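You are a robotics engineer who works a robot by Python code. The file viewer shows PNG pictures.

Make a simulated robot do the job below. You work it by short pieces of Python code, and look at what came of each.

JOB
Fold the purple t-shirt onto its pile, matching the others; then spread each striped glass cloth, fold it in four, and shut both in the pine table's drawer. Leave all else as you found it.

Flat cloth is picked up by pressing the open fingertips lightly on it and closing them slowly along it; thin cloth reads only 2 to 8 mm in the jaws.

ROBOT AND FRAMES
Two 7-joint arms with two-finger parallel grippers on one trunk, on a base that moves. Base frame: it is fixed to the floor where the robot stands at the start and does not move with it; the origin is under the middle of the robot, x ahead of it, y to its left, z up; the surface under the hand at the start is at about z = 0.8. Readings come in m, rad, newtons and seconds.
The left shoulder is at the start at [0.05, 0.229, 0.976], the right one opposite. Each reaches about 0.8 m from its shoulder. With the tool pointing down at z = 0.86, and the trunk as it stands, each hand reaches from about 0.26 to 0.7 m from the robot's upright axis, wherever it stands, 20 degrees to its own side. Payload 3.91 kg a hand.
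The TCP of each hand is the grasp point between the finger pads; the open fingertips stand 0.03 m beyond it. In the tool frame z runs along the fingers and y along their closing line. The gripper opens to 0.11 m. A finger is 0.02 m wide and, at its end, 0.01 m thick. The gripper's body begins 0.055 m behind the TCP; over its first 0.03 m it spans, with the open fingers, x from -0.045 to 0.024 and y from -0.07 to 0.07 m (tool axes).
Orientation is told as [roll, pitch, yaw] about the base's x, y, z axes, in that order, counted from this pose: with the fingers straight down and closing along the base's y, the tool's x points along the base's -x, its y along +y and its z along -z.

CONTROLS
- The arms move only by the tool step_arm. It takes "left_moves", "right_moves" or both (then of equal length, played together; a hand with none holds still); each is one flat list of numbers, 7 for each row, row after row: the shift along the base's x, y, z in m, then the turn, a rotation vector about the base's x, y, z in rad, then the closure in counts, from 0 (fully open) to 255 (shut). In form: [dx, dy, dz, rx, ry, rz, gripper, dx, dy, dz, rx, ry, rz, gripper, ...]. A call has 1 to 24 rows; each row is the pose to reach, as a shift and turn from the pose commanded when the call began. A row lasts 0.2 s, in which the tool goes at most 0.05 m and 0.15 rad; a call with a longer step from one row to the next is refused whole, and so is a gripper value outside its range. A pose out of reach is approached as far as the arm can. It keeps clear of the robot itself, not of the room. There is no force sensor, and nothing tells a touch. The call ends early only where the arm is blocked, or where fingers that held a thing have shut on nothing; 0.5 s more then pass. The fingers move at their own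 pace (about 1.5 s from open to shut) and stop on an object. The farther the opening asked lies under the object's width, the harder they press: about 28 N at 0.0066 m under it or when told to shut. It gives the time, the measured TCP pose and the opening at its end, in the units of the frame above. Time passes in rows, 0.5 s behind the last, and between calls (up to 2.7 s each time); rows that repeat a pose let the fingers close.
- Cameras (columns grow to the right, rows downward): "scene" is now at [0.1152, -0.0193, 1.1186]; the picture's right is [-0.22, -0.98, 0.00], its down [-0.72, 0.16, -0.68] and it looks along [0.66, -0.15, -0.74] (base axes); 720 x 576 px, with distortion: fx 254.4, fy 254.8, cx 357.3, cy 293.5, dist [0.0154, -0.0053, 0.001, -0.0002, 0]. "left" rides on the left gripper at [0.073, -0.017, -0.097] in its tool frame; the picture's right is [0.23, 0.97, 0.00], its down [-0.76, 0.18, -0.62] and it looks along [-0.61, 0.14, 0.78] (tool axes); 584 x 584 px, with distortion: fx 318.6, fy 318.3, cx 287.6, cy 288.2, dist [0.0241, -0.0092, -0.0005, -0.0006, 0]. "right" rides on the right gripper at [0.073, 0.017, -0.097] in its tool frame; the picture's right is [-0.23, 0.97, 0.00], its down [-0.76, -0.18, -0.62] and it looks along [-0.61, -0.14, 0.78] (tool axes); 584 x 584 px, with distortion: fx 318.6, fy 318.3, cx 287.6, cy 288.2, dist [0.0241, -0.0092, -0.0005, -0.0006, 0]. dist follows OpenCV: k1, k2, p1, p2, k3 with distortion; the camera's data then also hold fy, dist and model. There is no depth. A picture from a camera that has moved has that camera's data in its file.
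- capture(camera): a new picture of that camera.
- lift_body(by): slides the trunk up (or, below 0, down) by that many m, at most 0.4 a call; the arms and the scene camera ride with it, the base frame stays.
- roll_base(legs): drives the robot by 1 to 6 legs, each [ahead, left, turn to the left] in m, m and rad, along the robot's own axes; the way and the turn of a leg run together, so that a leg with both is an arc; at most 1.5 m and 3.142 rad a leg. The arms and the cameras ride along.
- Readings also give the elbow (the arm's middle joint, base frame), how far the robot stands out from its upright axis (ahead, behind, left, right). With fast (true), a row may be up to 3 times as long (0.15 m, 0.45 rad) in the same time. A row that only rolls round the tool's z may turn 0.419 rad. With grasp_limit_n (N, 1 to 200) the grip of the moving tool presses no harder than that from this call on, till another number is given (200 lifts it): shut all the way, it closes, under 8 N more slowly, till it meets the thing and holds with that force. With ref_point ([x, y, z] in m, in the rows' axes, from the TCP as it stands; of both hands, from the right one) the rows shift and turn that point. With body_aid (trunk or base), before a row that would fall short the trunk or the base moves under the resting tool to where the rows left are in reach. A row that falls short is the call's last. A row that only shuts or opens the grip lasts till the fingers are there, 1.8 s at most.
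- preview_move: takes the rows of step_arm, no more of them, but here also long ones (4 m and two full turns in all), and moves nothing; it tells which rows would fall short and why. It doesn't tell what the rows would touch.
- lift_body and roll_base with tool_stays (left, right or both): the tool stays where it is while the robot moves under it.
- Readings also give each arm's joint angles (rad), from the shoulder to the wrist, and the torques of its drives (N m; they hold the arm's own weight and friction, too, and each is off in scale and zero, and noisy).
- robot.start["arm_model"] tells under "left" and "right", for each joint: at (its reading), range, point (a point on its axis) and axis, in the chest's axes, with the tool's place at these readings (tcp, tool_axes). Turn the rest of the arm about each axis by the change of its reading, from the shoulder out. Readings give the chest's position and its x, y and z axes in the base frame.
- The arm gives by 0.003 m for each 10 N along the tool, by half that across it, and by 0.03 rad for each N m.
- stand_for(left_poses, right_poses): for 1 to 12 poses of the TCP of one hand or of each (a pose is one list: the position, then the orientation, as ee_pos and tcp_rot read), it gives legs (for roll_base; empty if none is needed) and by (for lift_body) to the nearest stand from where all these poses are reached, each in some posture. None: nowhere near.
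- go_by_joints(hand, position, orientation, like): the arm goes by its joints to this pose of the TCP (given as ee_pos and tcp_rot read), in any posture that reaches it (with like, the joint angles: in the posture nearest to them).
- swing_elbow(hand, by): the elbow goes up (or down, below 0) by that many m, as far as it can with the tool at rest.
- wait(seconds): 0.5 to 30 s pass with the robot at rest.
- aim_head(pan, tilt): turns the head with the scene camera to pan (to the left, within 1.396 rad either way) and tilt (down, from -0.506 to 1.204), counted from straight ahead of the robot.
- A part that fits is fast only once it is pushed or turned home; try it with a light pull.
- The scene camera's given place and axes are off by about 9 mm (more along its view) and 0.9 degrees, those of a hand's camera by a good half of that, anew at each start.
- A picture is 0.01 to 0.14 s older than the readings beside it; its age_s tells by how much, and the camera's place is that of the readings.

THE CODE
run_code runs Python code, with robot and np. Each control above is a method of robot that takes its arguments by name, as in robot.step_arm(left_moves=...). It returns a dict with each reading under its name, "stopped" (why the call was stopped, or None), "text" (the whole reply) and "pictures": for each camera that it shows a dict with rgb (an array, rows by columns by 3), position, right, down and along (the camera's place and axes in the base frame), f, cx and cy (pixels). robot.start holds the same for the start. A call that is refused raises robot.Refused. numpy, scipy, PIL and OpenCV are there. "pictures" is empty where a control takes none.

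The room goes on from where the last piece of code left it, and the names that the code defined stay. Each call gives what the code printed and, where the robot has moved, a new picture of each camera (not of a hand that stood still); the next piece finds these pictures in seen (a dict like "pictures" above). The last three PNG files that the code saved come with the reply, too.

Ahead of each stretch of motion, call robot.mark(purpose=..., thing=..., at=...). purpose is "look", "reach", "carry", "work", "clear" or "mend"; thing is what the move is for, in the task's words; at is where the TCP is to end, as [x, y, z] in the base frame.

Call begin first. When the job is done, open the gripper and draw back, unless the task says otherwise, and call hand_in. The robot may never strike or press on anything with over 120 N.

Request:
begin()

```text
The code runs in /workdir/runs/start0.
clock: 0.0
left_ee_pos: [0.4687, 0.0267, 0.9233]
left_tcp_rot: [0.002, 0.0, 0.009]
left_grip_width: 0.11
left_joint angles: [1.904, 0.276, -1.593, 1.44, -1.262, 1.681, -1.955]
left_joint torques: [16.02, 0.74, 6.47, -2.24, -0.21, -0.13, -0.05]
left_elbow: [0.337, 0.294, 1.0751]
right_ee_pos: [0.3945, -0.274, 0.9202]
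right_tcp_rot: [0.0, -0.007, -0.007]
right_grip_width: 0.11
right_joint angles: [2.114, 1.073, -1.778, 1.967, -1.234, 1.721, -2.243]
right_joint torques: [9.81, -2.8, 6.46, -1.24, -0.04, 0.12, 0.01]
right_elbow: [0.193, -0.492, 1.058]
trunk travel left (down, up): [-0.196, 0.307]
robot x, y, heading: [0.0016, -0.004, -0.003]
stands out: [0.51, 0.3, 0.35, 0.56]
chest position: [-0.0, 0.0002, 0.976]
chest axes: [[1.0, 0.0, 0.0], [0.0, 1.0, 0.0], [0.0, 0.0, 1.0]]
head pan, tilt: [-0.222, 0.826]
at 0 s; pictures: scene, right, left
```

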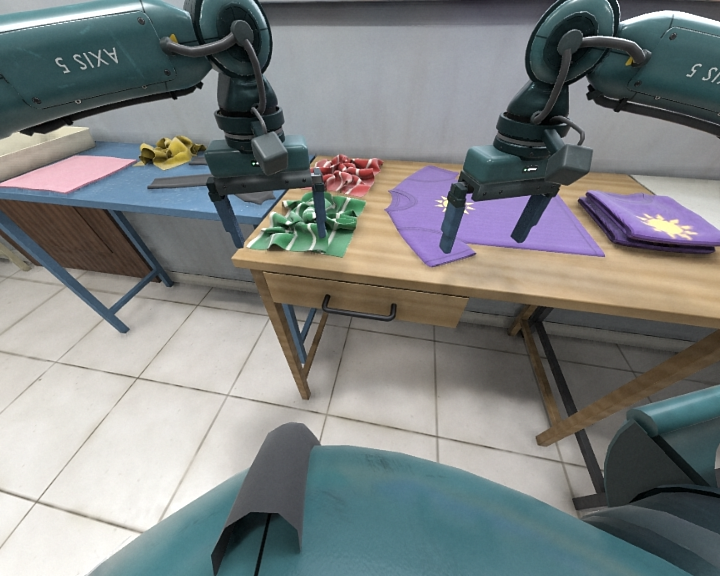

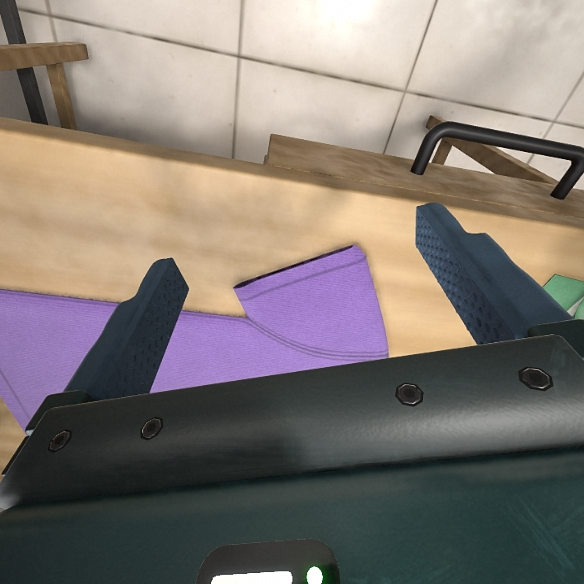

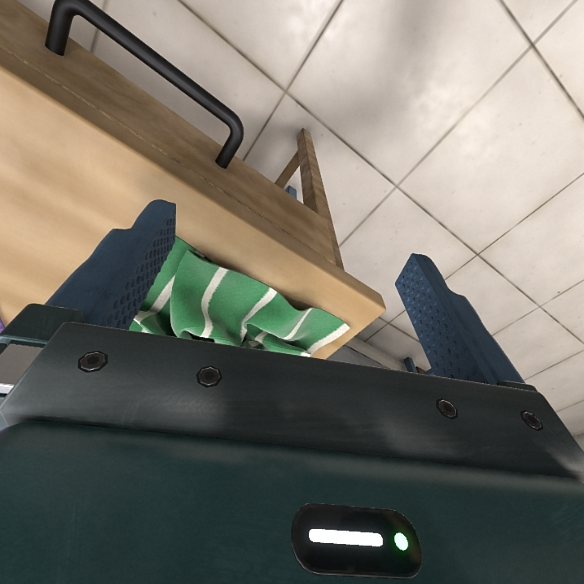

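```python
import cv2, json, os
from PIL import Image
s=robot.start
for k,v in s.items():
    if k=='pictures':
        for c,p in v.items():
            print(c,{kk:(vv if kk!='rgb' else vv.shape) for kk,vv in p.items()})
    else: print(k,v)
print(os.getcwd(), os.listdir('.'))
im=s['pictures']['scene']['rgb']
Image.fromarray(im[120:360,200:720]).resize((1560,720),Image.LANCZOS).save('a.png')
Image.fromarray(im[100:300,0:400]).resize((1600,800),Image.LANCZOS).save('b.png')
```

```text
stopped None
text clock: 0.0
left_ee_pos: [0.4687, 0.0267, 0.9233]
left_tcp_rot: [0.002, 0.0, 0.009]
left_grip_width: 0.11
left_joint angles: [1.904, 0.276, -1.593, 1.44, -1.262, 1.681, -1.955]
left_joint torques: [16.02, 0.74, 6.47, -2.24, -0.21, -0.13, -0.05]
left_elbow: [0.337, 0.294, 1.0751]
right_ee_pos: [0.3945, -0.274, 0.9202]
right_tcp_rot: [0.0, -0.007, -0.007]
right_grip_width: 0.11
right_joint angles: [2.114, 1.073, -1.778, 1.967, -1.234, 1.721, -2.243]
right_joint torques: [9.81, -2.8, 6.46, -1.24, -0.04, 0.12, 0.01]
right_elbow: [0.193, -0.492, 1.058]
trunk travel left (down, up): [-0.196, 0.307]
robot x, y, heading: [0.0016, -0.004, -0.003]
stands out: [0.51, 0.3, 0.35, 0.56]
chest position: [-0.0, 0.0002, 0.976]
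chest axes: [[1.0, 0.0, 0.0], [0.0, 1.0, 0.0], [0.0, 0.0, 1.0]]
head pan, tilt: [-0.222, 0.826]
clock 0.0
left_ee_pos [0.4687, 0.0267, 0.9233]
left_tcp_rot [0.002, 0.0, 0.009]
left_grip_width 0.11
left_joint angles [1.904, 0.276, -1.593, 1.44, -1.262, 1.681, -1.955]
left_joint torques [16.02, 0.74, 6.47, -2.24, -0.21, -0.13, -0.05]
left_elbow [0.337, 0.294, 1.0751]
right_ee_pos [0.3945, -0.274, 0.9202]
right_tcp_rot [0.0, -0.007, -0.007]
right_grip_width 0.11
right_joint angles [2.114, 1.073, -1.778, 1.967, -1.234, 1.721, -2.243]
right_joint torques [9.81, -2.8, 6.46, -1.24, -0.04, 0.12, 0.01]
right_elbow [0.193, -0.492, 1.058]
trunk travel left (down, up) [-0.196, 0.307]
robot x, y, heading [0.0016, -0.004, -0.003]
stands out [0.51, 0.3, 0.35, 0.56]
chest position [-0.0, 0.0002, 0.976]
chest axes [[1.0, 0.0, 0.0], [0.0, 1.0, 0.0], [0.0, 0.0, 1.0]]
head pan, tilt [-0.222, 0.826]
scene {'position': array([ 0.1152, -0.0193,  1.1186]), 'right': array([-0.2193, -0.9757,  0.    ]), 'down': array([-0.7173,  0.1613, -0.6778]), 'along': array([ 0.6613, -0.1487, -0.7352]), 'f': 254.4, 'cx': 357.3, 'cy': 293.5, 'fy': 254.8, 'dist': array([ 0.0154, -0.0053,  0.001 , -0.0002,  0.    ]), 'model': 'radial', 'age_s': 0.04, 'rgb': (576, 720, 3)}
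right {'position': array([ 0.3205, -0.2562,  1.0169]), 'right': array([0.2353, 0.9719, 0.0017]), 'down': array([ 0.7571, -0.1844,  0.6267]), 'along': array([ 0.6094, -0.1462, -0.7793]), 'f': 318.6, 'cx': 287.6, 'cy': 288.2, 'fy': 318.3, 'dist': array([ 0.0241, -0.0092, -0.0005, -0.0006,  0.    ]), 'model': 'radial', 'age_s': 0.042, 'rgb': (584, 584, 3)}
left {'position': array([0.396 , 0.0089, 1.0206]), 'right': array([-0.2338,  0.9722,  0.0026]), 'down': array([0.7612, 0.1813, 0.6227]), 'along': array([ 0.6049,  0.1475, -0.7825]), 'f': 318.6, 'cx': 287.6, 'cy': 288.2, 'fy': 318.3, 'dist': array([ 0.0241, -0.0092, -0.0005, -0.0006,  0.    ]), 'model': 'radial', 'age_s': 0.022, 'rgb': (584, 584, 3)}
arm_model {'left': {'at': [1.90433, 0.27576, -1.59331, 1.44025, -1.26135, 1.68023, -1.95564], 'range': [[-1.15192, 2.96706], [-0.40143, 2.56563], [-2.56563, 2.56563], [0.03491, 2.51327], [-2.86234, 2.86234], [-2.00713, 2.00713], [-3.00197, 3.00197]], 'point': [[0.05, 0.1646, 0.0], [0.05, 0.229, 0.0], [0.1346, 0.2543, 0.0293], [0.3372, 0.2942, 0.099], [0.391, 0.2139, 0.1154], [0.4687, 0.0265, 0.1375], [0.4687, 0.0266, 0.0825]], 'axis': [[0.0, -1.0, 0.0], [-0.3273, 0.0, 0.9449], [-0.9092, -0.2723, -0.3149], [0.3214, 0.0217, -0.9467], [-0.3807, 0.9184, -0.1081], [0.9238, 0.383, 0.0008], [-0.0003, -0.0013, 1.0]], 'slides': [False, False, False, False, False, False, False], 'tcp': [0.4687, 0.0268, -0.0525], 'tool_axes': [[-1.0, -0.0082, -0.0003], [-0.0082, 1.0, 0.0013], [0.0003, 0.0013, -1.0]]}, 'right': {'at': [2.11447, 1.07373, -1.77814, 1.96681, -1.2343, 1.72072, -2.24275], 'range': [[-1.15192, 2.96706], [-0.40143, 2.56563], [-2.56563, 2.56563], [0.03491, 2.51327], [-2.86234, 2.86234], [-2.00713, 2.00713], [-3.00197, 3.00197]], 'point': [[0.05, -0.1646, 0.0], [0.05, -0.229, 0.0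], [0.0879, -0.3107, 0.0229], [0.1934, -0.4922, 0.0818], [0.2669, -0.4309, 0.1031], [0.3934, -0.2739, 0.1343], [0.3937, -0.274, 0.0793]], 'axis': [[0.0, -1.0, 0.0], [0.5172, 0.0, -0.8559], [0.4081, -0.879, 0.2466], [-0.3513, 0.0981, 0.9311], [0.6201, 0.7695, 0.1528], [-0.7782, 0.628, -0.0052], [0.0063, -0.0005, -1.0]], 'slides': [False, False, False, False, False, False, False], 'tcp': [0.3946, -0.274, -0.0557], 'tool_axes': [[-1.0, 0.0071, -0.0063], [0.0071, 1.0, -0.0004], [0.0063, -0.0005, -1.0]]}}
/workdir/runs/start0 ['now.json', '.link', '.new', '.mark', '.shown', 'printed.txt', 'pics']
at 0 s; pictures: a.png, b.png
```

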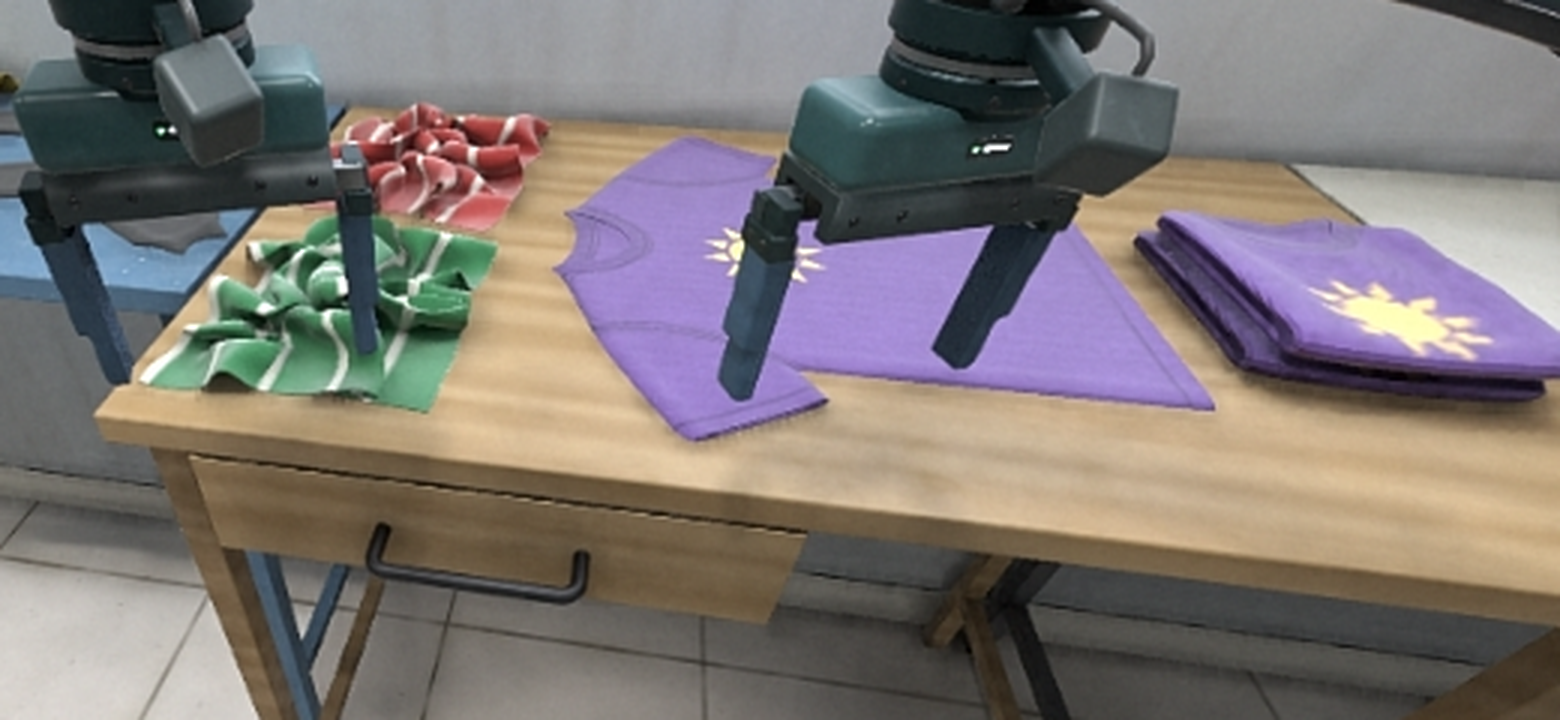

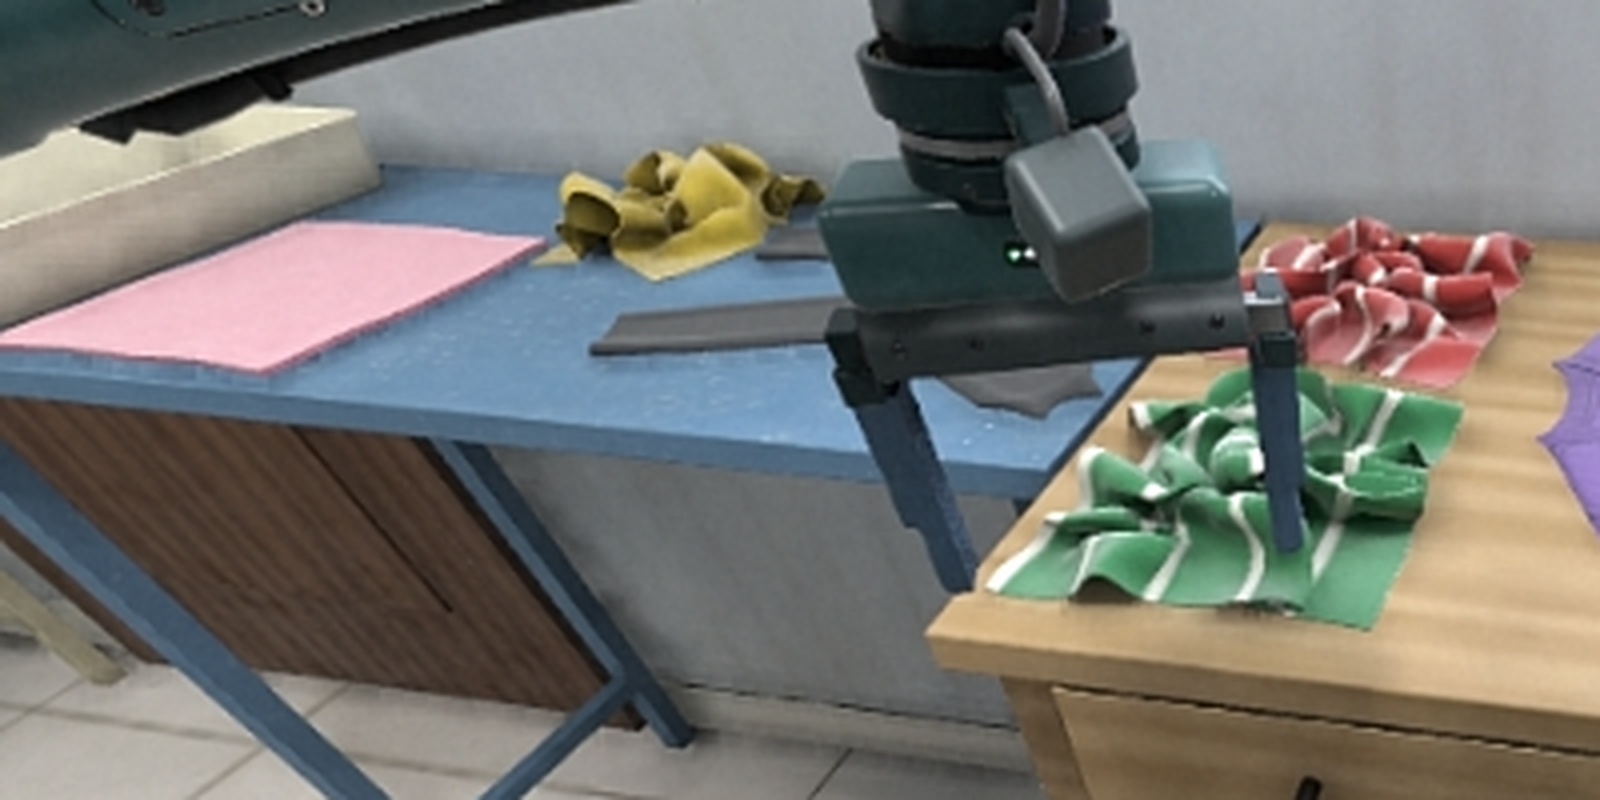

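```python
from scipy.spatial.transform import Rotation as Rot
from PIL import ImageDraw
def K_(p): return np.array([[p['f'],0,p['cx']],[0,p.get('fy',p['f']),p['cy']],[0,0,1.]])
def Rc(p): return np.array([p['right'],p['down'],p['along']],float)
def proj(p,P):
    P=np.asarray(P,float); sh=P.shape[:-1]
    Q=(P.reshape(-1,3)-p['position'])@Rc(p).T
    z=np.maximum(Q[:,2],1e-4); x=Q[:,0]/z; y=Q[:,1]/z
    k1,k2,p1,p2,k3=p['dist']; r2=x*x+y*y
    r2c=np.minimum(r2,4.5)
    d=1+k1*r2c+k2*r2c**2+k3*r2c**3
    xd=x*d+2*p1*x*y+p2*(r2+2*x*x); yd=y*d+p1*(r2+2*y*y)+2*p2*x*y
    u=p['f']*xd+p['cx']; v=p.get('fy',p['f'])*yd+p['cy']
    bad=(Q[:,2]<1e-3)|(r2>4.5); u[bad]=-1e4; v[bad]=-1e4
    return np.stack([u,v],-1).reshape(sh+(2,))
def ray(p,uv):
    n=cv2.undistortPointsIter(np.array([[uv]],float),K_(p),np.array(p['dist'],float),None,None,(cv2.TERM_CRITERIA_COUNT,50,1e-9))[0,0]
    d=Rc(p).T@np.array([n[0],n[1],1.]); return d/np.linalg.norm(d)
def unp(p,uv,z=0.8):
    d=ray(p,uv); t=(z-p['position'][2])/d[2]; return p['position']+t*d
def tri(obs):
    A=np.zeros((3,3)); b=np.zeros(3)
    for p,uv in obs:
        d=ray(p,uv); M=np.eye(3)-np.outer(d,d); A+=M; b+=M@p['position']
    X=np.linalg.solve(A,b)
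    return X,[float(np.linalg.norm(np.cross(X-p['position'],ray(p,uv)))) for p,uv in obs]
def ortho(p,xr=(0.3,1.1),yr=(-1.1,0.3),z=0.8,res=0.001,grid=0.05,name=None):
    xs=np.arange(xr[1],xr[0],-res); ys=np.arange(yr[1],yr[0],-res)
    X,Y=np.meshgrid(xs,ys,indexing='ij')
    uv=proj(p,np.stack([X,Y,np.full_like(X,z)],-1)).astype(np.float32)
    o=cv2.remap(p['rgb'],uv[...,0],uv[...,1],cv2.INTER_CUBIC)
    if grid:
        o2=o.copy()
        for x in np.arange(np.ceil(xr[0]/grid)*grid,xr[1],grid):
            r=int(round((xr[1]-x)/res)); cv2.line(o2,(0,r),(o.shape[1],r),(255,255,255),1)
        for y in np.arange(np.ceil(yr[0]/grid)*grid,yr[1],grid):
            c=int(round((yr[1]-y)/res)); cv2.line(o2,(c,0),(c,o.shape[0]),(255,255,255),1)
        o=cv2.addWeighted(o,0.7,o2,0.3,0)
        for x in np.arange(np.ceil(xr[0]/grid)*grid,xr[1],grid):
            r=int(round((xr[1]-x)/res)); cv2.putText(o,'%.2f'%x,(2,r-2),0,0.42,(0,255,255),1,cv2.LINE_AA)
        for y in np.arange(np.ceil(yr[0]/grid)*grid,yr[1],grid):
            c=int(round((yr[1]-y)/res)); cv2.putText(o,'%.2f'%y,(c-18,12),0,0.38,(0,255,255),1,cv2.LINE_AA)
    if name: Image.fromarray(o).save(name)
    return o
def zoom(p,box,k=4,name='z.png'):
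    x0,y0,x1,y1=box
    im=Image.fromarray(p['rgb'][y0:y1,x0:x1]).resize(((x1-x0)*k,(y1-y0)*k),Image.LANCZOS)
    d=ImageDraw.Draw(im)
    for x in range((x0//20+1)*20,x1,20):
        d.line([((x-x0+.5)*k,0),((x-x0+.5)*k,8)],fill=(255,255,0)); d.text(((x-x0+.5)*k-8,10),str(x),fill=(255,255,0))
    for y in range((y0//20+1)*20,y1,20):
        d.line([(0,(y-y0+.5)*k),(8,(y-y0+.5)*k)],fill=(255,255,0)); d.text((10,(y-y0+.5)*k-5),str(y),fill=(255,255,0))
    im.save(name)
P0=s['pictures']
ortho(P0['scene'],xr=(0.3,1.2),yr=(-1.15,0.35),name='o.png')
# triangulate table corner, sleeve corners
print(tri([(P0['scene'],(232,258)),(P0['left'],(382,296))]))
print(tri([(P0['scene'],(430.5,266.5)),(P0['right'],(358,243))]))
print(tri([(P0['scene'],(476,254)),(P0['right'],(234,287))]))
print(tri([(P0['scene'],(343,257)),(P0['right'],(555,274))]))
print(tri([(P0['scene'],(246.5,247)),(P0['left'],(349,324))]))
```

```text
(array([0.56267723, 0.1401559 , 0.78925406]), [0.001246188495401253, 0.0012461884954012917])
(array([ 0.45235333, -0.23559918,  0.79688584]), [0.007814403091582408, 0.007814403091582536])
(array([ 0.47855982, -0.34962116,  0.78648715]), [0.008283447265144135, 0.008283447265144257])
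(array([ 0.52185401, -0.07840924,  0.79497659]), [0.008301777507830597, 0.008301777507830342])
(array([0.6086608 , 0.12170836, 0.78201049]), [0.00564046258496035, 0.005640462584960376])
at 0 s; pictures: o.png
```

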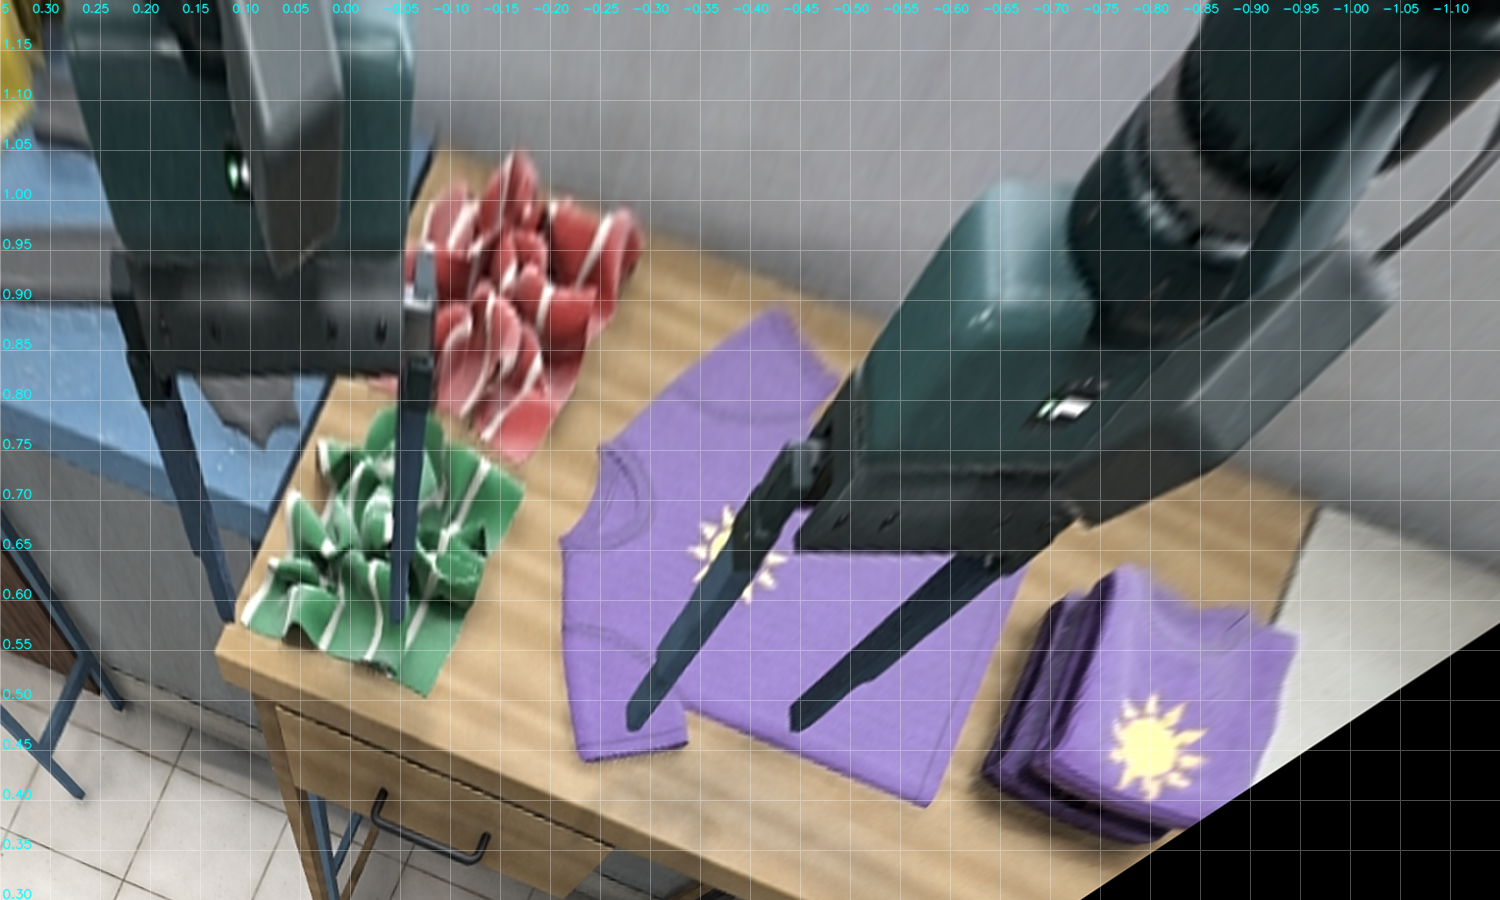

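```python
zoom(P0['scene'],(560,170,720,275),9,'a.png')
zoom(P0['right'],(200,220,420,380),6,'b.png')
zoom(P0['scene'],(370,155,500,275),9,'c.png')
```

```text
at 0 s; pictures: a.png, b.png, c.png
```

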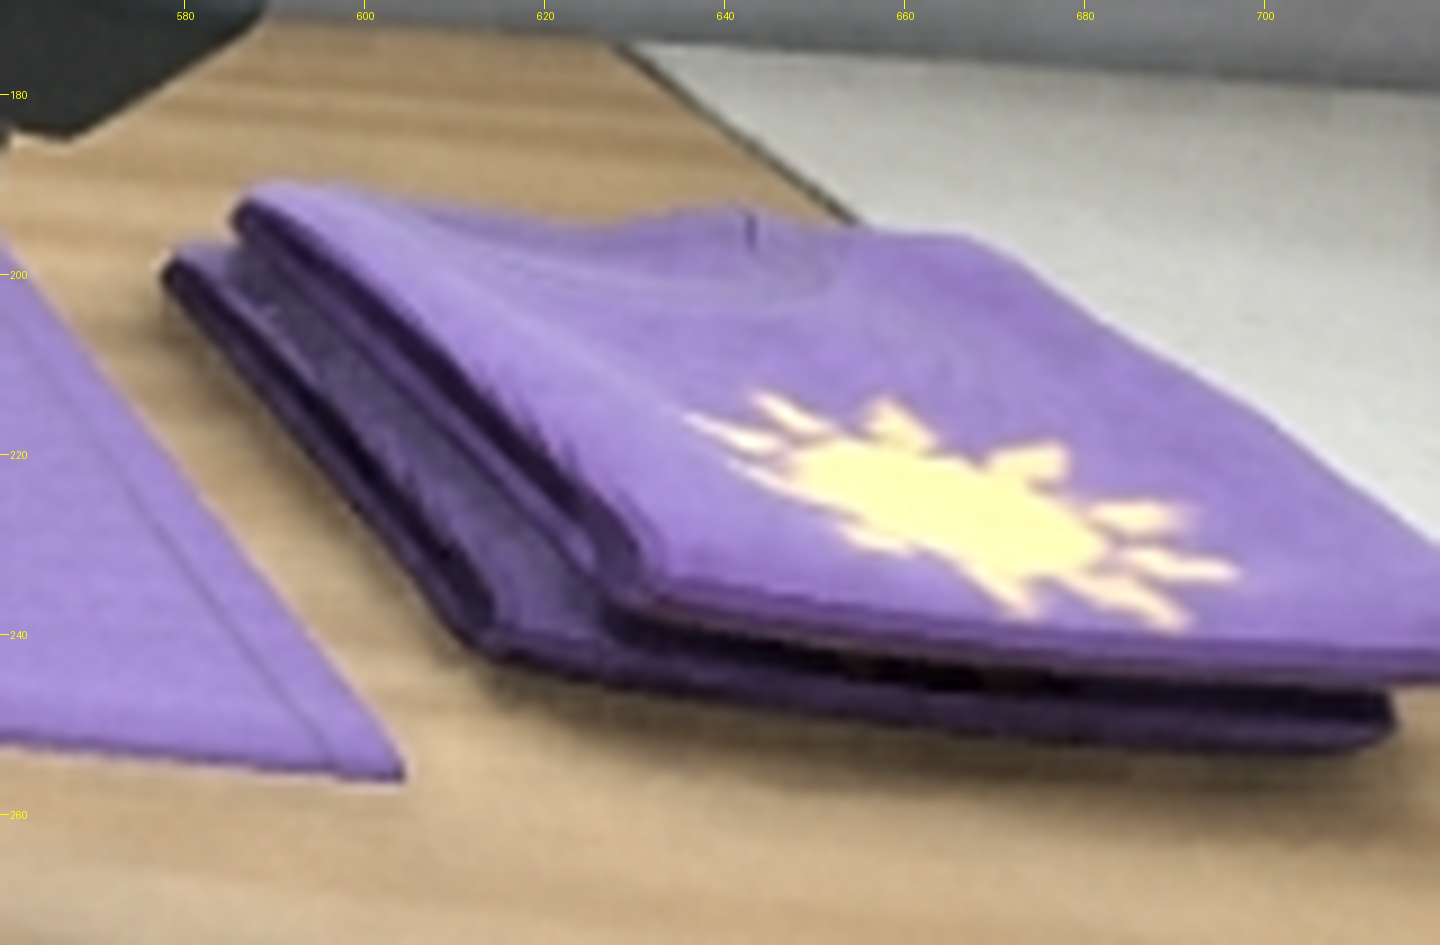

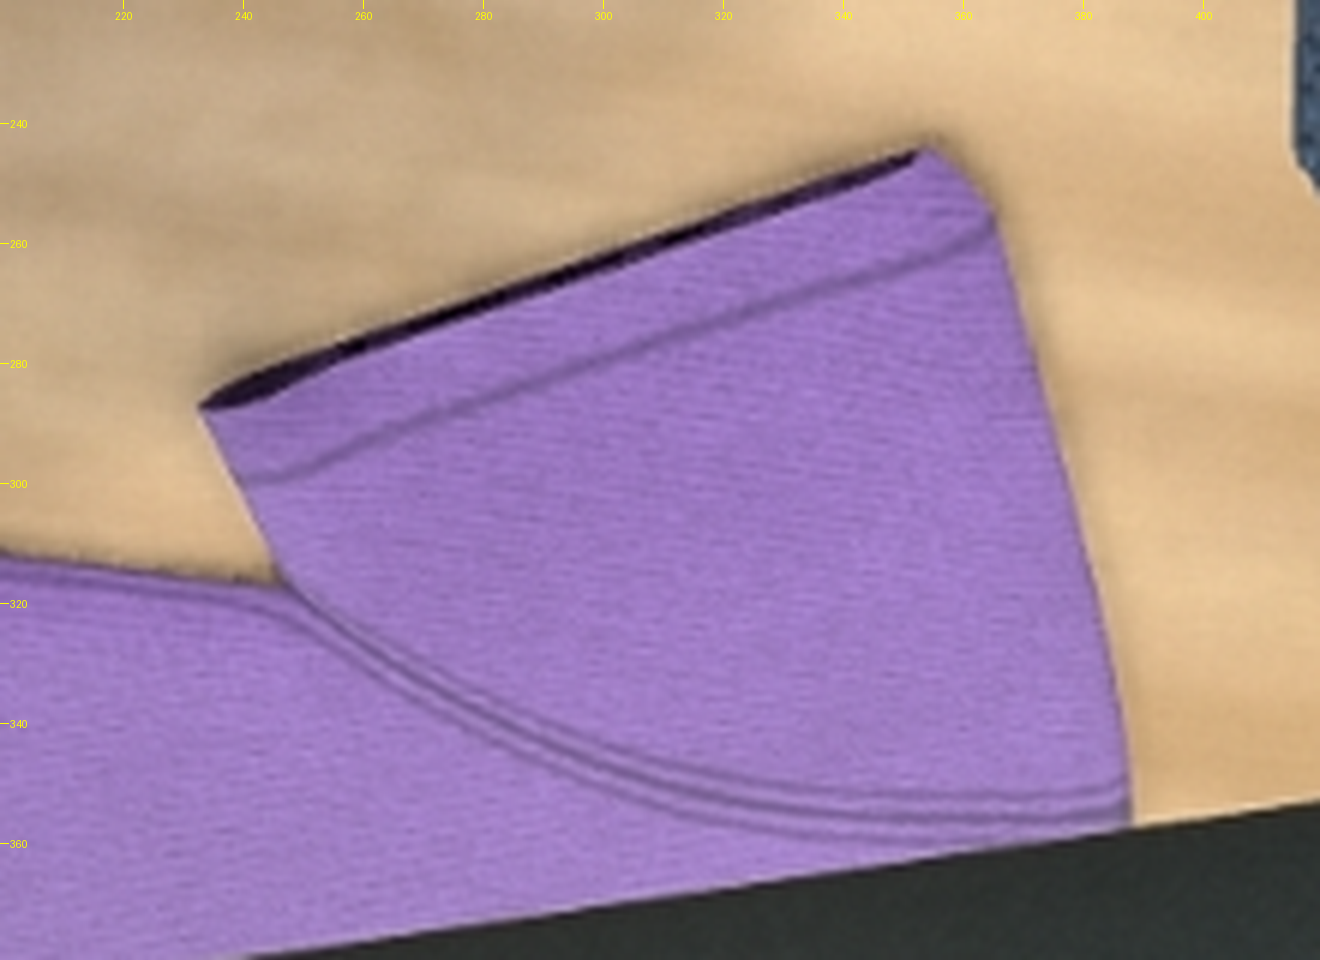

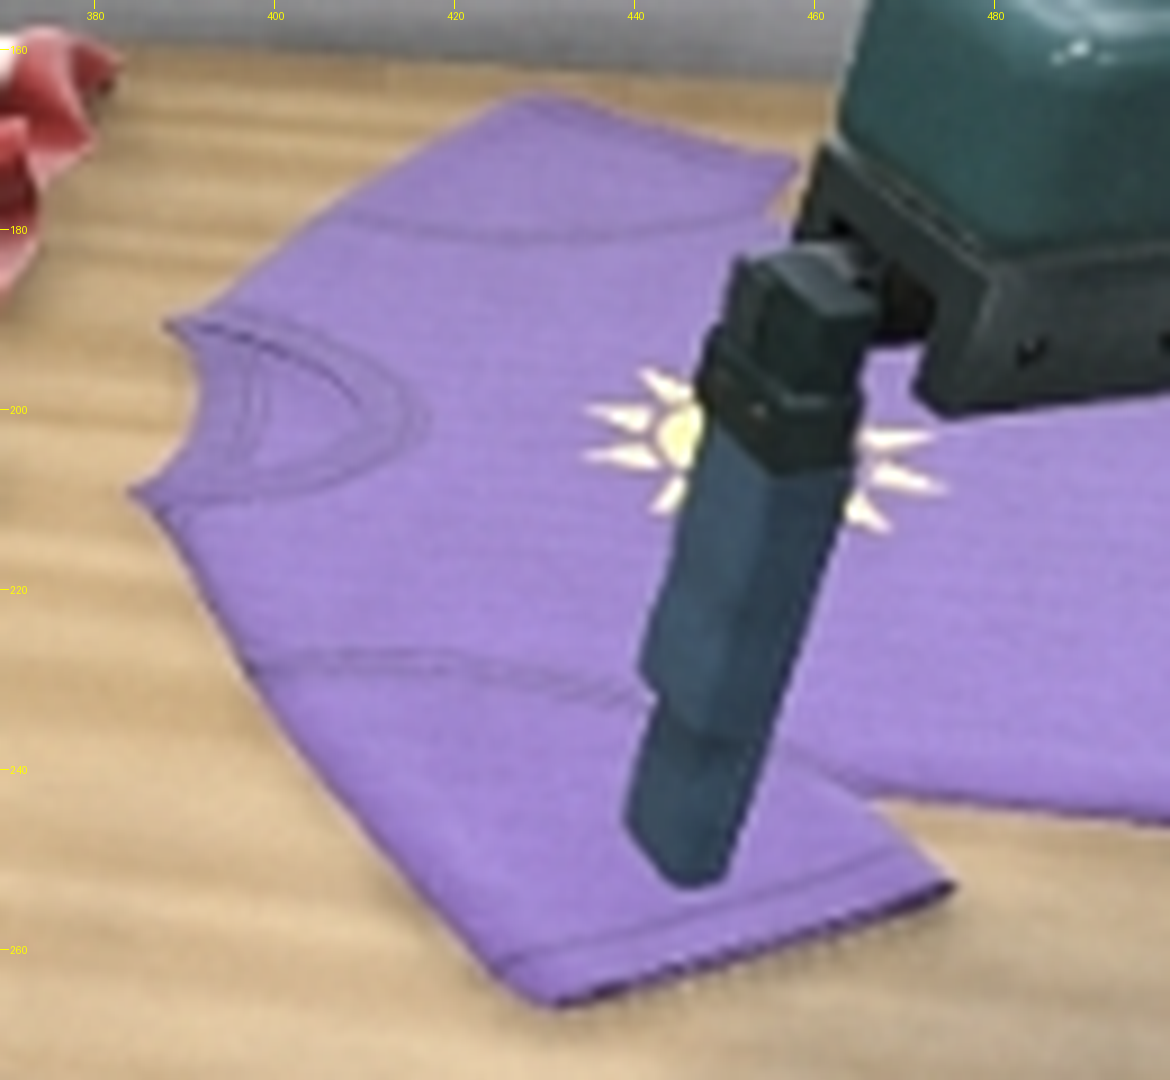

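```python
p=P0['scene']
zoom(p,(220,230,720,350),3,'a.png')
zoom(p,(480,280,720,540),4,'b.png')
for n,uv,z in [('FL',(232,258),.79),('F mid',(470,287.5),.79),('F R',(719,316),.79),('BL',(314,155),.79),('BR',(628,174),.79),('legFL',(306,398),0),('legFR',(541,444),0),('foot',(574,505),0),('legBR',(512,335),0)]:
    print(n,unp(p,uv,z).round(3))
for n,c,uv in [('r1','right',(0,116)),('r2','right',(584,224)),('l1','left',(0,62)),('l2','left',(382,296))]:
    print(n,unp(P0[c],uv,.79).round(3))
```

```text
FL [0.561 0.138 0.79 ]
F mid [ 0.381 -0.286  0.79 ]
F R [ 0.236 -0.645  0.79 ]
BL [ 1.087 -0.082  0.79 ]
BR [ 0.714 -1.     0.79 ]
legFL [0.571 0.106 0.   ]
legFR [ 0.2   -0.763  0.   ]
foot [ 0.019 -0.746  0.   ]
legBR [ 0.662 -0.963  0.   ]
r1 [ 0.32  -0.442  0.79 ]
r2 [ 0.49  -0.059  0.79 ]
l1 [ 0.449 -0.15   0.79 ]
l2 [0.563 0.141 0.79 ]
at 0 s; pictures: a.png, b.png
```

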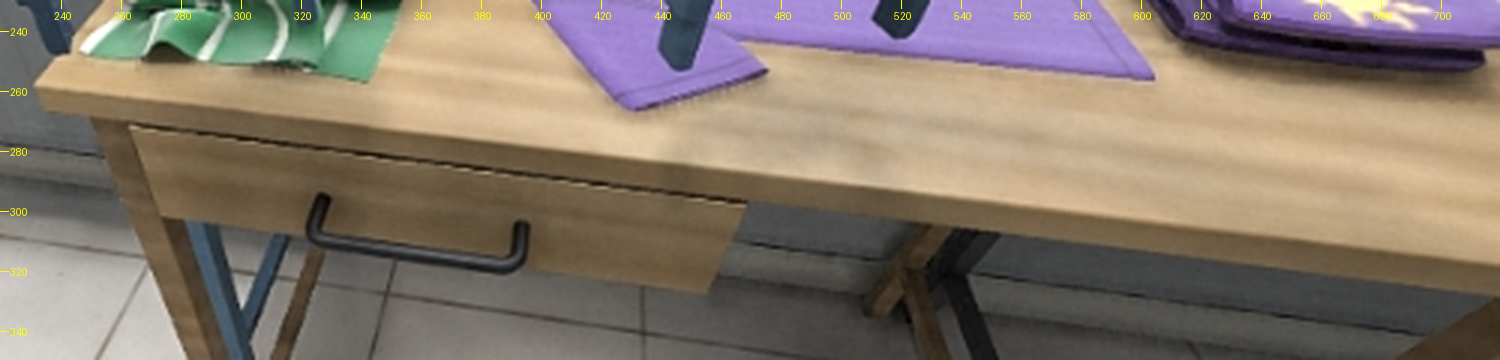

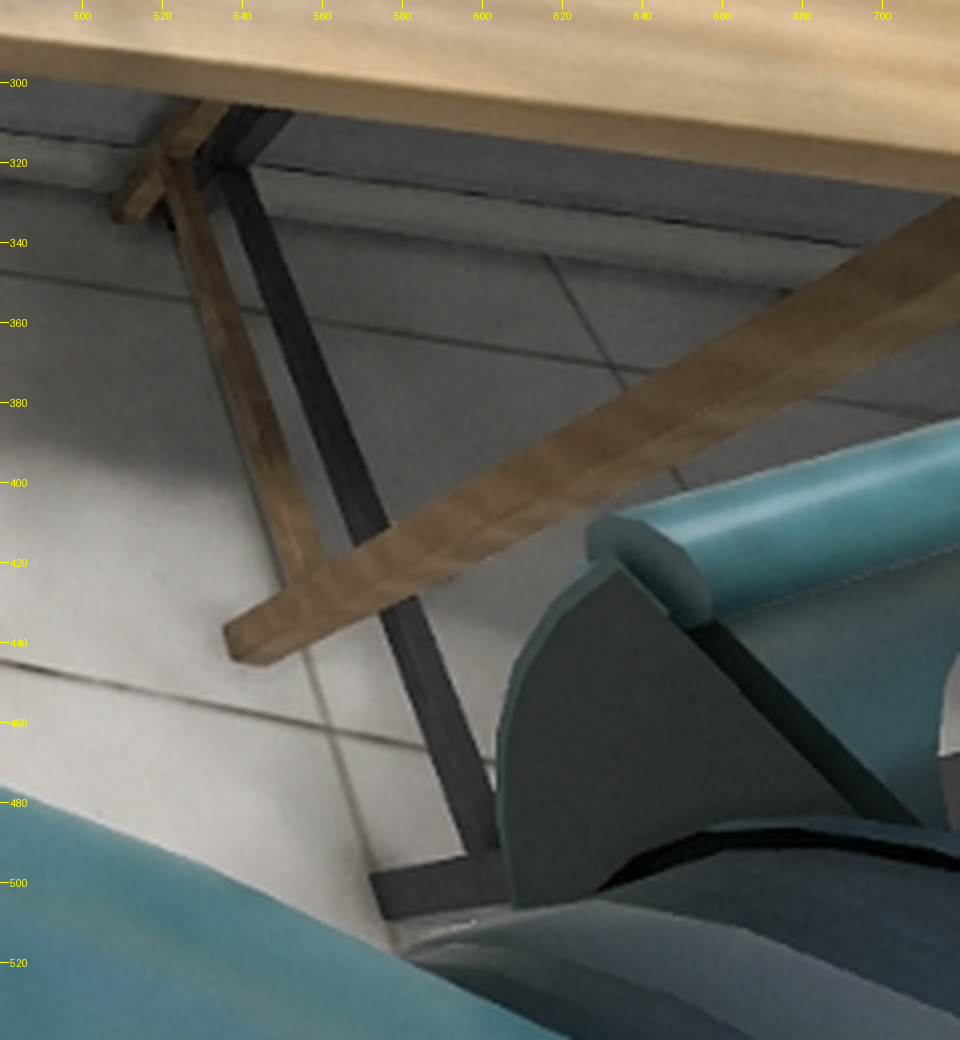

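```python
from scipy.optimize import least_squares
AM=s['arm_model']
R0=np.diag([-1.,1,-1])
def rpy2R(r): return Rot.from_euler('xyz',r).as_matrix()@R0
def R2rpy(R): return Rot.from_matrix(R@R0.T).as_euler('xyz')
def rodr(a,t):
    a=np.asarray(a,float); a=a/np.linalg.norm(a); Kx=np.array([[0,-a[2],a[1]],[a[2],0,-a[0]],[-a[1],a[0],0]])
    return np.eye(3)+np.sin(t)*Kx+(1-np.cos(t))*Kx@Kx
def fk(h,q,full=False):
    m=AM[h]; R=np.eye(3); t=np.zeros(3); pts=[]; axs=[]
    for i in range(7):
        c=np.array(m['point'][i]); pts.append(R@c+t); axs.append(R@np.array(m['axis'][i]))
        Ri=rodr(m['axis'][i],q[i]-m['at'][i]); t=t+R@(c-Ri@c); R=R@Ri
    p=R@np.array(m['tcp'])+t; Rt=R@np.array(m['tool_axes']).T
    return (p,Rt,np.array(pts),np.array(axs)) if full else (p,Rt)
def ik(h,p,R,q0=None,it=80):
    m=AM[h]; lo,hi=np.array(m['range']).T; lo=lo+.04; hi=hi-.04
    q=np.array(m['at'] if q0 is None else q0,float)
    for k in range(it):
        pp,RR,pts,axs=fk(h,q,True)
        e=np.r_[p-pp,0.3*Rot.from_matrix(R@RR.T).as_rotvec()]
        if np.linalg.norm(e)<3e-4: break
        J=np.vstack([np.cross(axs,pp-pts).T,0.3*axs.T])
        w=np.ones(7)
        for _ in range(3):
            Jw=J*w; dq=w*(Jw.T@np.linalg.solve(Jw@Jw.T+1e-4*np.eye(6),e))
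            bad=((q<=lo+1e-6)&(dq<0))|((q>=hi-1e-6)&(dq>0))
            if not bad.any(): break
            w[bad]=0
        dq*=min(1,0.3/ (np.abs(dq).max()+1e-9)); q=np.clip(q+dq,lo,hi)
    return q,np.linalg.norm(e)
# table frame: x = depth from front edge, y = left (0 at the left end), z as base
TO=np.array([0.561,0.138,0.]); TH=-0.393
def Rz(a): return rodr([0,0,1],a)
def T2B(P): return np.asarray(P,float)@Rz(TH).T+TO
def B2T(P): return (np.asarray(P,float)-TO)@Rz(TH)
def camT(p):
    q=dict(p); q['position']=B2T(p['position'])
    for k in ('right','down','along'): q[k]=Rz(-TH)@np.asarray(p[k])
    return q
ortho(camT(P0['scene']),xr=(-0.1,0.65),yr=(-1.15,0.1),z=0.79,name='o.png')
for h in ('left','right'):
    print(h,fk(h,AM[h]['at'])[0])
    for yaw in (-2.4,-1.57,-0.8,0,0.8,1.57,2.4):
        row=[]
        for x in (0.3,0.4,0.5,0.6,0.65):
            q,e=ik(h,np.array([x,0.21*(1 if h=='left' else -1),0.82-1.08]),rpy2R([0,0,yaw])); row.append('%.3f(q7 %.1f)'%(e,q[6]))
        print(yaw,row)
```

```text
left [ 0.4687  0.0268 -0.0525]
-2.4 ['0.128(q7 -3.0)', '0.179(q7 -3.0)', '0.228(q7 -3.0)', '0.254(q7 -3.0)', '0.254(q7 -3.0)']
-1.57 ['0.037(q7 -3.0)', '0.080(q7 -3.0)', '0.124(q7 -3.0)', '0.168(q7 -3.0)', '0.191(q7 -3.0)']
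-0.8 ['0.000(q7 -2.6)', '0.000(q7 -2.8)', '0.040(q7 -3.0)', '0.122(q7 -3.0)', '0.137(q7 -3.0)']
0 ['0.000(q7 -1.8)', '0.000(q7 -2.0)', '0.000(q7 -2.3)', '0.000(q7 -2.6)', '0.000(q7 -2.9)']
0.8 ['0.000(q7 -1.0)', '0.000(q7 -1.2)', '0.000(q7 -1.5)', '0.000(q7 -1.8)', '0.000(q7 -2.1)']
1.57 ['0.000(q7 -0.2)', '0.000(q7 -0.5)', '0.000(q7 -0.7)', '0.000(q7 -1.0)', '0.000(q7 -1.3)']
2.4 ['0.000(q7 0.6)', '0.000(q7 0.4)', '0.000(q7 0.1)', '0.000(q7 -0.2)', '0.000(q7 -0.5)']
right [ 0.3946 -0.274  -0.0557]
-2.4 ['0.000(q7 0.6)', '0.000(q7 0.4)', '0.000(q7 0.1)', '0.000(q7 -0.2)', '0.000(q7 -0.5)']
-1.57 ['0.000(q7 -0.2)', '0.000(q7 -0.4)', '0.000(q7 -0.7)', '0.000(q7 -1.0)', '0.000(q7 -1.3)']
-0.8 ['0.000(q7 -1.0)', '0.000(q7 -1.2)', '0.000(q7 -1.5)', '0.000(q7 -1.8)', '0.000(q7 -2.1)']
0 ['0.000(q7 -1.8)', '0.000(q7 -2.0)', '0.000(q7 -2.3)', '0.000(q7 -2.6)', '0.000(q7 -2.9)']
0.8 ['0.000(q7 -2.6)', '0.000(q7 -2.8)', '0.036(q7 -3.0)', '0.143(q7 -3.0)', '0.139(q7 -3.0)']
1.57 ['0.037(q7 -3.0)', '0.080(q7 -3.0)', '0.124(q7 -3.0)', '0.168(q7 -3.0)', '0.191(q7 -3.0)']
2.4 ['0.128(q7 -3.0)', '0.177(q7 -3.0)', '0.230(q7 -3.0)', '0.254(q7 -3.0)', '0.254(q7 -3.0)']
at 0 s; pictures: o.png
```

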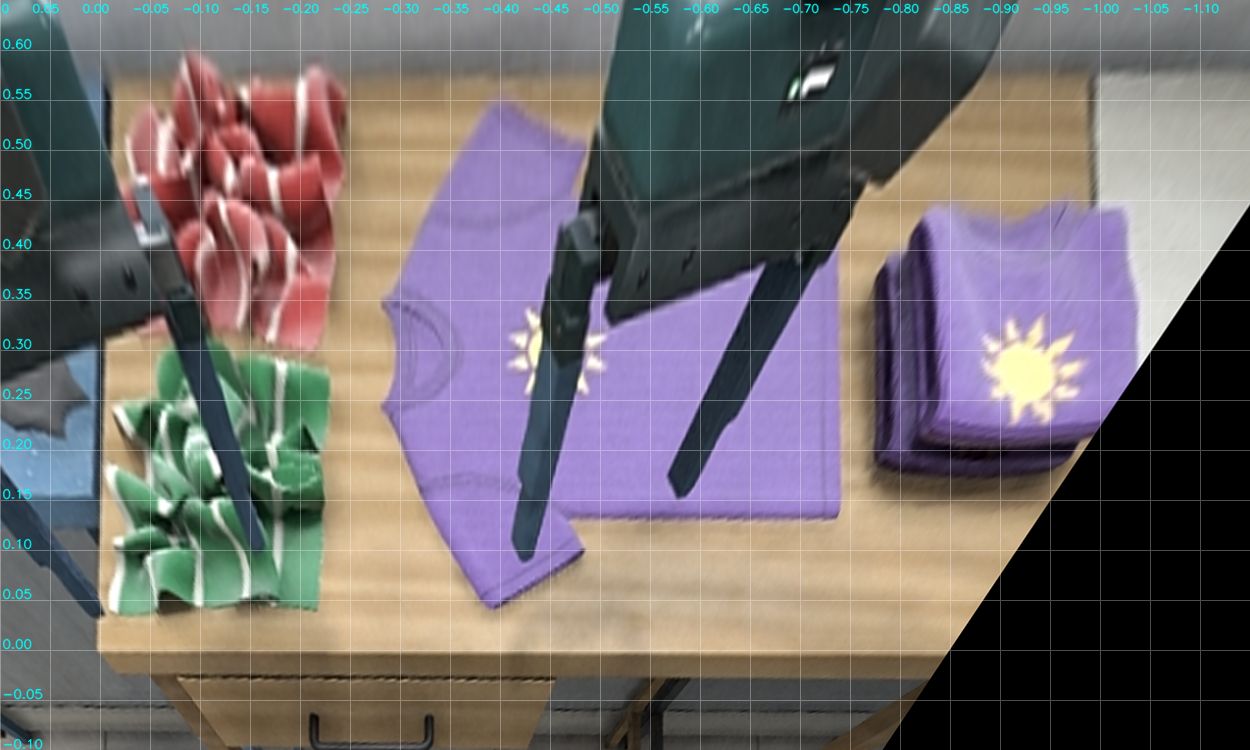

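```python
last=s; LOG=[]
cmd={}; grip={'left':0,'right':0}
def meas(h,r=None):
    r=r or last
    return np.array(r[h+'_ee_pos'],float), rpy2R(r[h+'_tcp_rot'])
def sync(hs=('left','right')):
    for h in hs: cmd[h]=meas(h)
sync()
def upd(r):
    global last
    last={**last,**r}; LOG.append({k:v for k,v in r.items() if k!='pictures'})
    if r.get('stopped'): print('STOPPED:',r['stopped'])
    return r
def poseT(h,m=False):
    p,R=meas(h) if m else cmd[h]
    return B2T(p),Rz(-TH)@R
def status():
    for h in ('left','right'):
        p,R=poseT(h,True); pc,Rc_=poseT(h)
        print(h,'T pos',p.round(4),'rpy',R2rpy(R).round(3),'d(mm)',((p-pc)*1000).round(1),'w',last[h+'_grip_width'],'q',np.round(last[h+'_joint angles'],2),'elb',B2T(last[h+'_elbow']).round(2))
    b=last['robot x, y, heading']; print('base T',B2T([b[0],b[1],0])[:2].round(3),round(b[2]-TH,3),'chest z',last['chest position'][2],'t',last['clock'])
def roll_to(xT,yT,hT,**kw):
    b=last['robot x, y, heading']; tgt=T2B([xT,yT,0]); d=Rz(-b[2])@(tgt-np.array([b[0],b[1],0])); a=TH+hT-b[2]
    return d[0],d[1],a
dx,dy,a=roll_to(-0.25,-0.53,0); print(dx,dy,a)
robot.mark(purpose='reach',thing='purple t-shirt',at=T2B([0.2,-0.5,0.92]).tolist())
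r=upd(robot.roll_base(legs=[[float(dx),float(dy),float(a)]])); print(r['text']); sync(); status()
```

```text
0.12624435836128392 -0.2514771394604052 -0.39
clock: 2.9
left_ee_pos: [0.519, -0.4225, 0.9235]
left_tcp_rot: [0.002, 0.0, -0.382]
left_grip_width: 0.11
left_joint angles: [1.904, 0.276, -1.593, 1.44, -1.262, 1.681, -1.955]
left_joint torques: [15.86, 1.32, 6.82, -2.01, -0.21, -0.19, -0.04]
left_elbow: [0.4991, -0.125, 1.075]
right_ee_pos: [0.3362, -0.6725, 0.9202]
right_tcp_rot: [0.0, -0.007, -0.396]
right_grip_width: 0.11
right_joint angles: [2.114, 1.073, -1.778, 1.967, -1.234, 1.721, -2.243]
right_joint torques: [9.94, -3.58, 6.41, -1.34, -0.03, 0.16, 0.04]
right_elbow: [0.067, -0.7979, 1.058]
trunk travel left (down, up): [-0.196, 0.307]
robot x, y, heading: [0.0764, -0.2716, -0.388]
stands out: [0.51, 0.3, 0.35, 0.56]
chest position: [0.0752, -0.2694, 0.9758]
chest axes: [[0.925, -0.3799, 0.0001], [0.3799, 0.925, -0.0002], [0.0, 0.0002, 1.0]]
head pan, tilt: [-0.222, 0.826]
left T pos [ 0.1759 -0.5339  0.9235] rpy [0.002 0.    0.011] d(mm) [0. 0. 0.] w 0.11 q [ 1.9   0.28 -1.59  1.44 -1.26  1.68 -1.96] elb [ 0.04 -0.27  1.08]
right T pos [ 0.1027 -0.8348  0.9202] rpy [ 0.    -0.007 -0.003] d(mm) [0. 0. 0.] w 0.11 q [ 2.11  1.07 -1.78  1.97 -1.23  1.72 -2.24] elb [-0.1  -1.05  1.06]
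base T [-0.291 -0.564] 0.005 chest z 0.9758 t 2.9
at 3 s; pictures: scene, right, left
```

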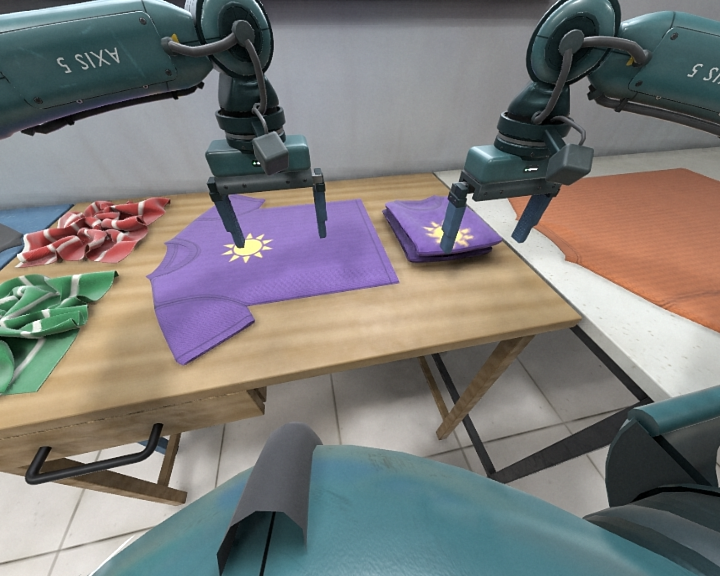

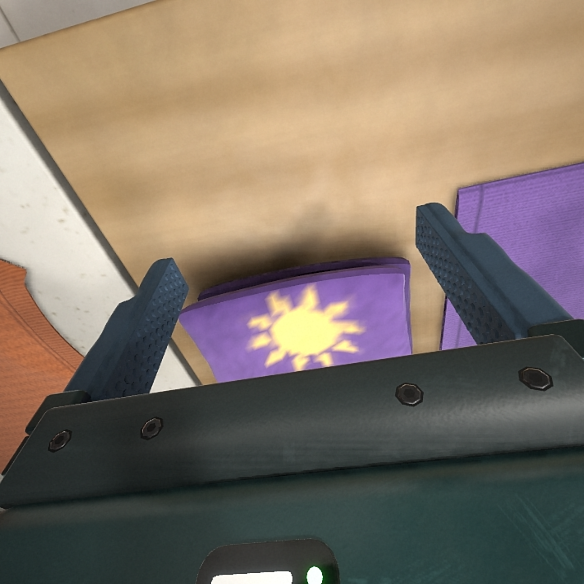

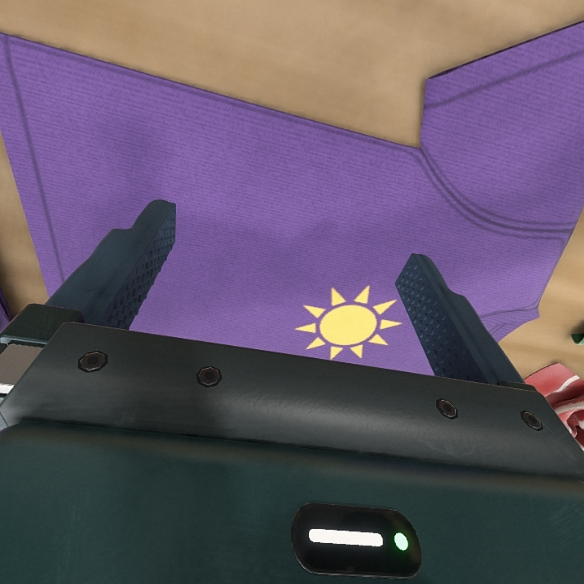

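```python
P1={k:dict(v) for k,v in seen.items()}; S1=dict(last)
PIC={'s0':P0['scene'],'l0':P0['left'],'r0':P0['right'],'s1':P1['scene'],'l1':P1['left'],'r1':P1['right']}
OB={
'FL':{'s0':(232,258),'l0':(382,296)},
'cuffO':{'s0':(430.5,266),'r0':(355,244),'s1':(181,365)},
'cuffI':{'s0':(475.5,252.5),'r0':(233,287),'s1':(255,321),'l1':(425,79)},
'pit':{'s0':(466,243),'r0':(247,317),'s1':(248,305),'l1':(420,149)},
'hemN':{'s0':(604,255.5),'s1':(399,282),'r1':(458,188)},
'neckN':{'s0':(383.5,209),'s1':(147,277),'l1':(539,316)},
'neckF':{'s0':(387.5,190),'s1':(164,242)},
'sun':{'s1':(247,247),'l1':(347,324)},
'green':{'s0':(343,257),'r0':(555,274),'s1':(37,391)},
'BR':{'s0':(628,174),'s1':(432,172)},
'legFR':{'s0':(539,444),'s1':(441,439)},
'pileL':{'s0':(628,236),'s1':(418,250),'r1':(407,267)},
'pileR':{'s1':(502,239),'r1':(181,310)},
'psun':{'s0':(665,226),'r1':(306,329)},
}
def sheet(items,name,r=12,k=7,cols=9):
    tiles=[]
    for lab,p,uv in items:
        M=np.array([[k,0,(r-uv[0])*k],[0,k,(r-uv[1])*k]],float)
        t=cv2.warpAffine(p['rgb'],M,(2*r*k,2*r*k),flags=cv2.INTER_CUBIC)
        c=r*k
        for a,b in (((c-14,c),(c-4,c)),((c+4,c),(c+14,c)),((c,c-14),(c,c-4)),((c,c+4),(c,c+14))): cv2.line(t,a,b,(255,0,0),1)
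        cv2.putText(t,lab,(2,12),0,0.45,(0,255,255),1,cv2.LINE_AA); t[-1]=0; t[:,-1]=0; tiles.append(t)
    while len(tiles)%cols: tiles.append(np.zeros_like(tiles[0]))
    Image.fromarray(np.vstack([np.hstack(tiles[i:i+cols]) for i in range(0,len(tiles),cols)])).save(name)
sheet([(n+' '+c,PIC[c],uv) for n,o in OB.items() for c,uv in o.items()],'a.png')
ortho(camT(P1['scene']),xr=(-0.1,0.65),yr=(-1.25,0.05),z=0.79,name='o.png')
zoom(P1['scene'],(190,160,580,270),4,'b.png')
```

```text
at 3 s; pictures: a.png, o.png, b.png
```

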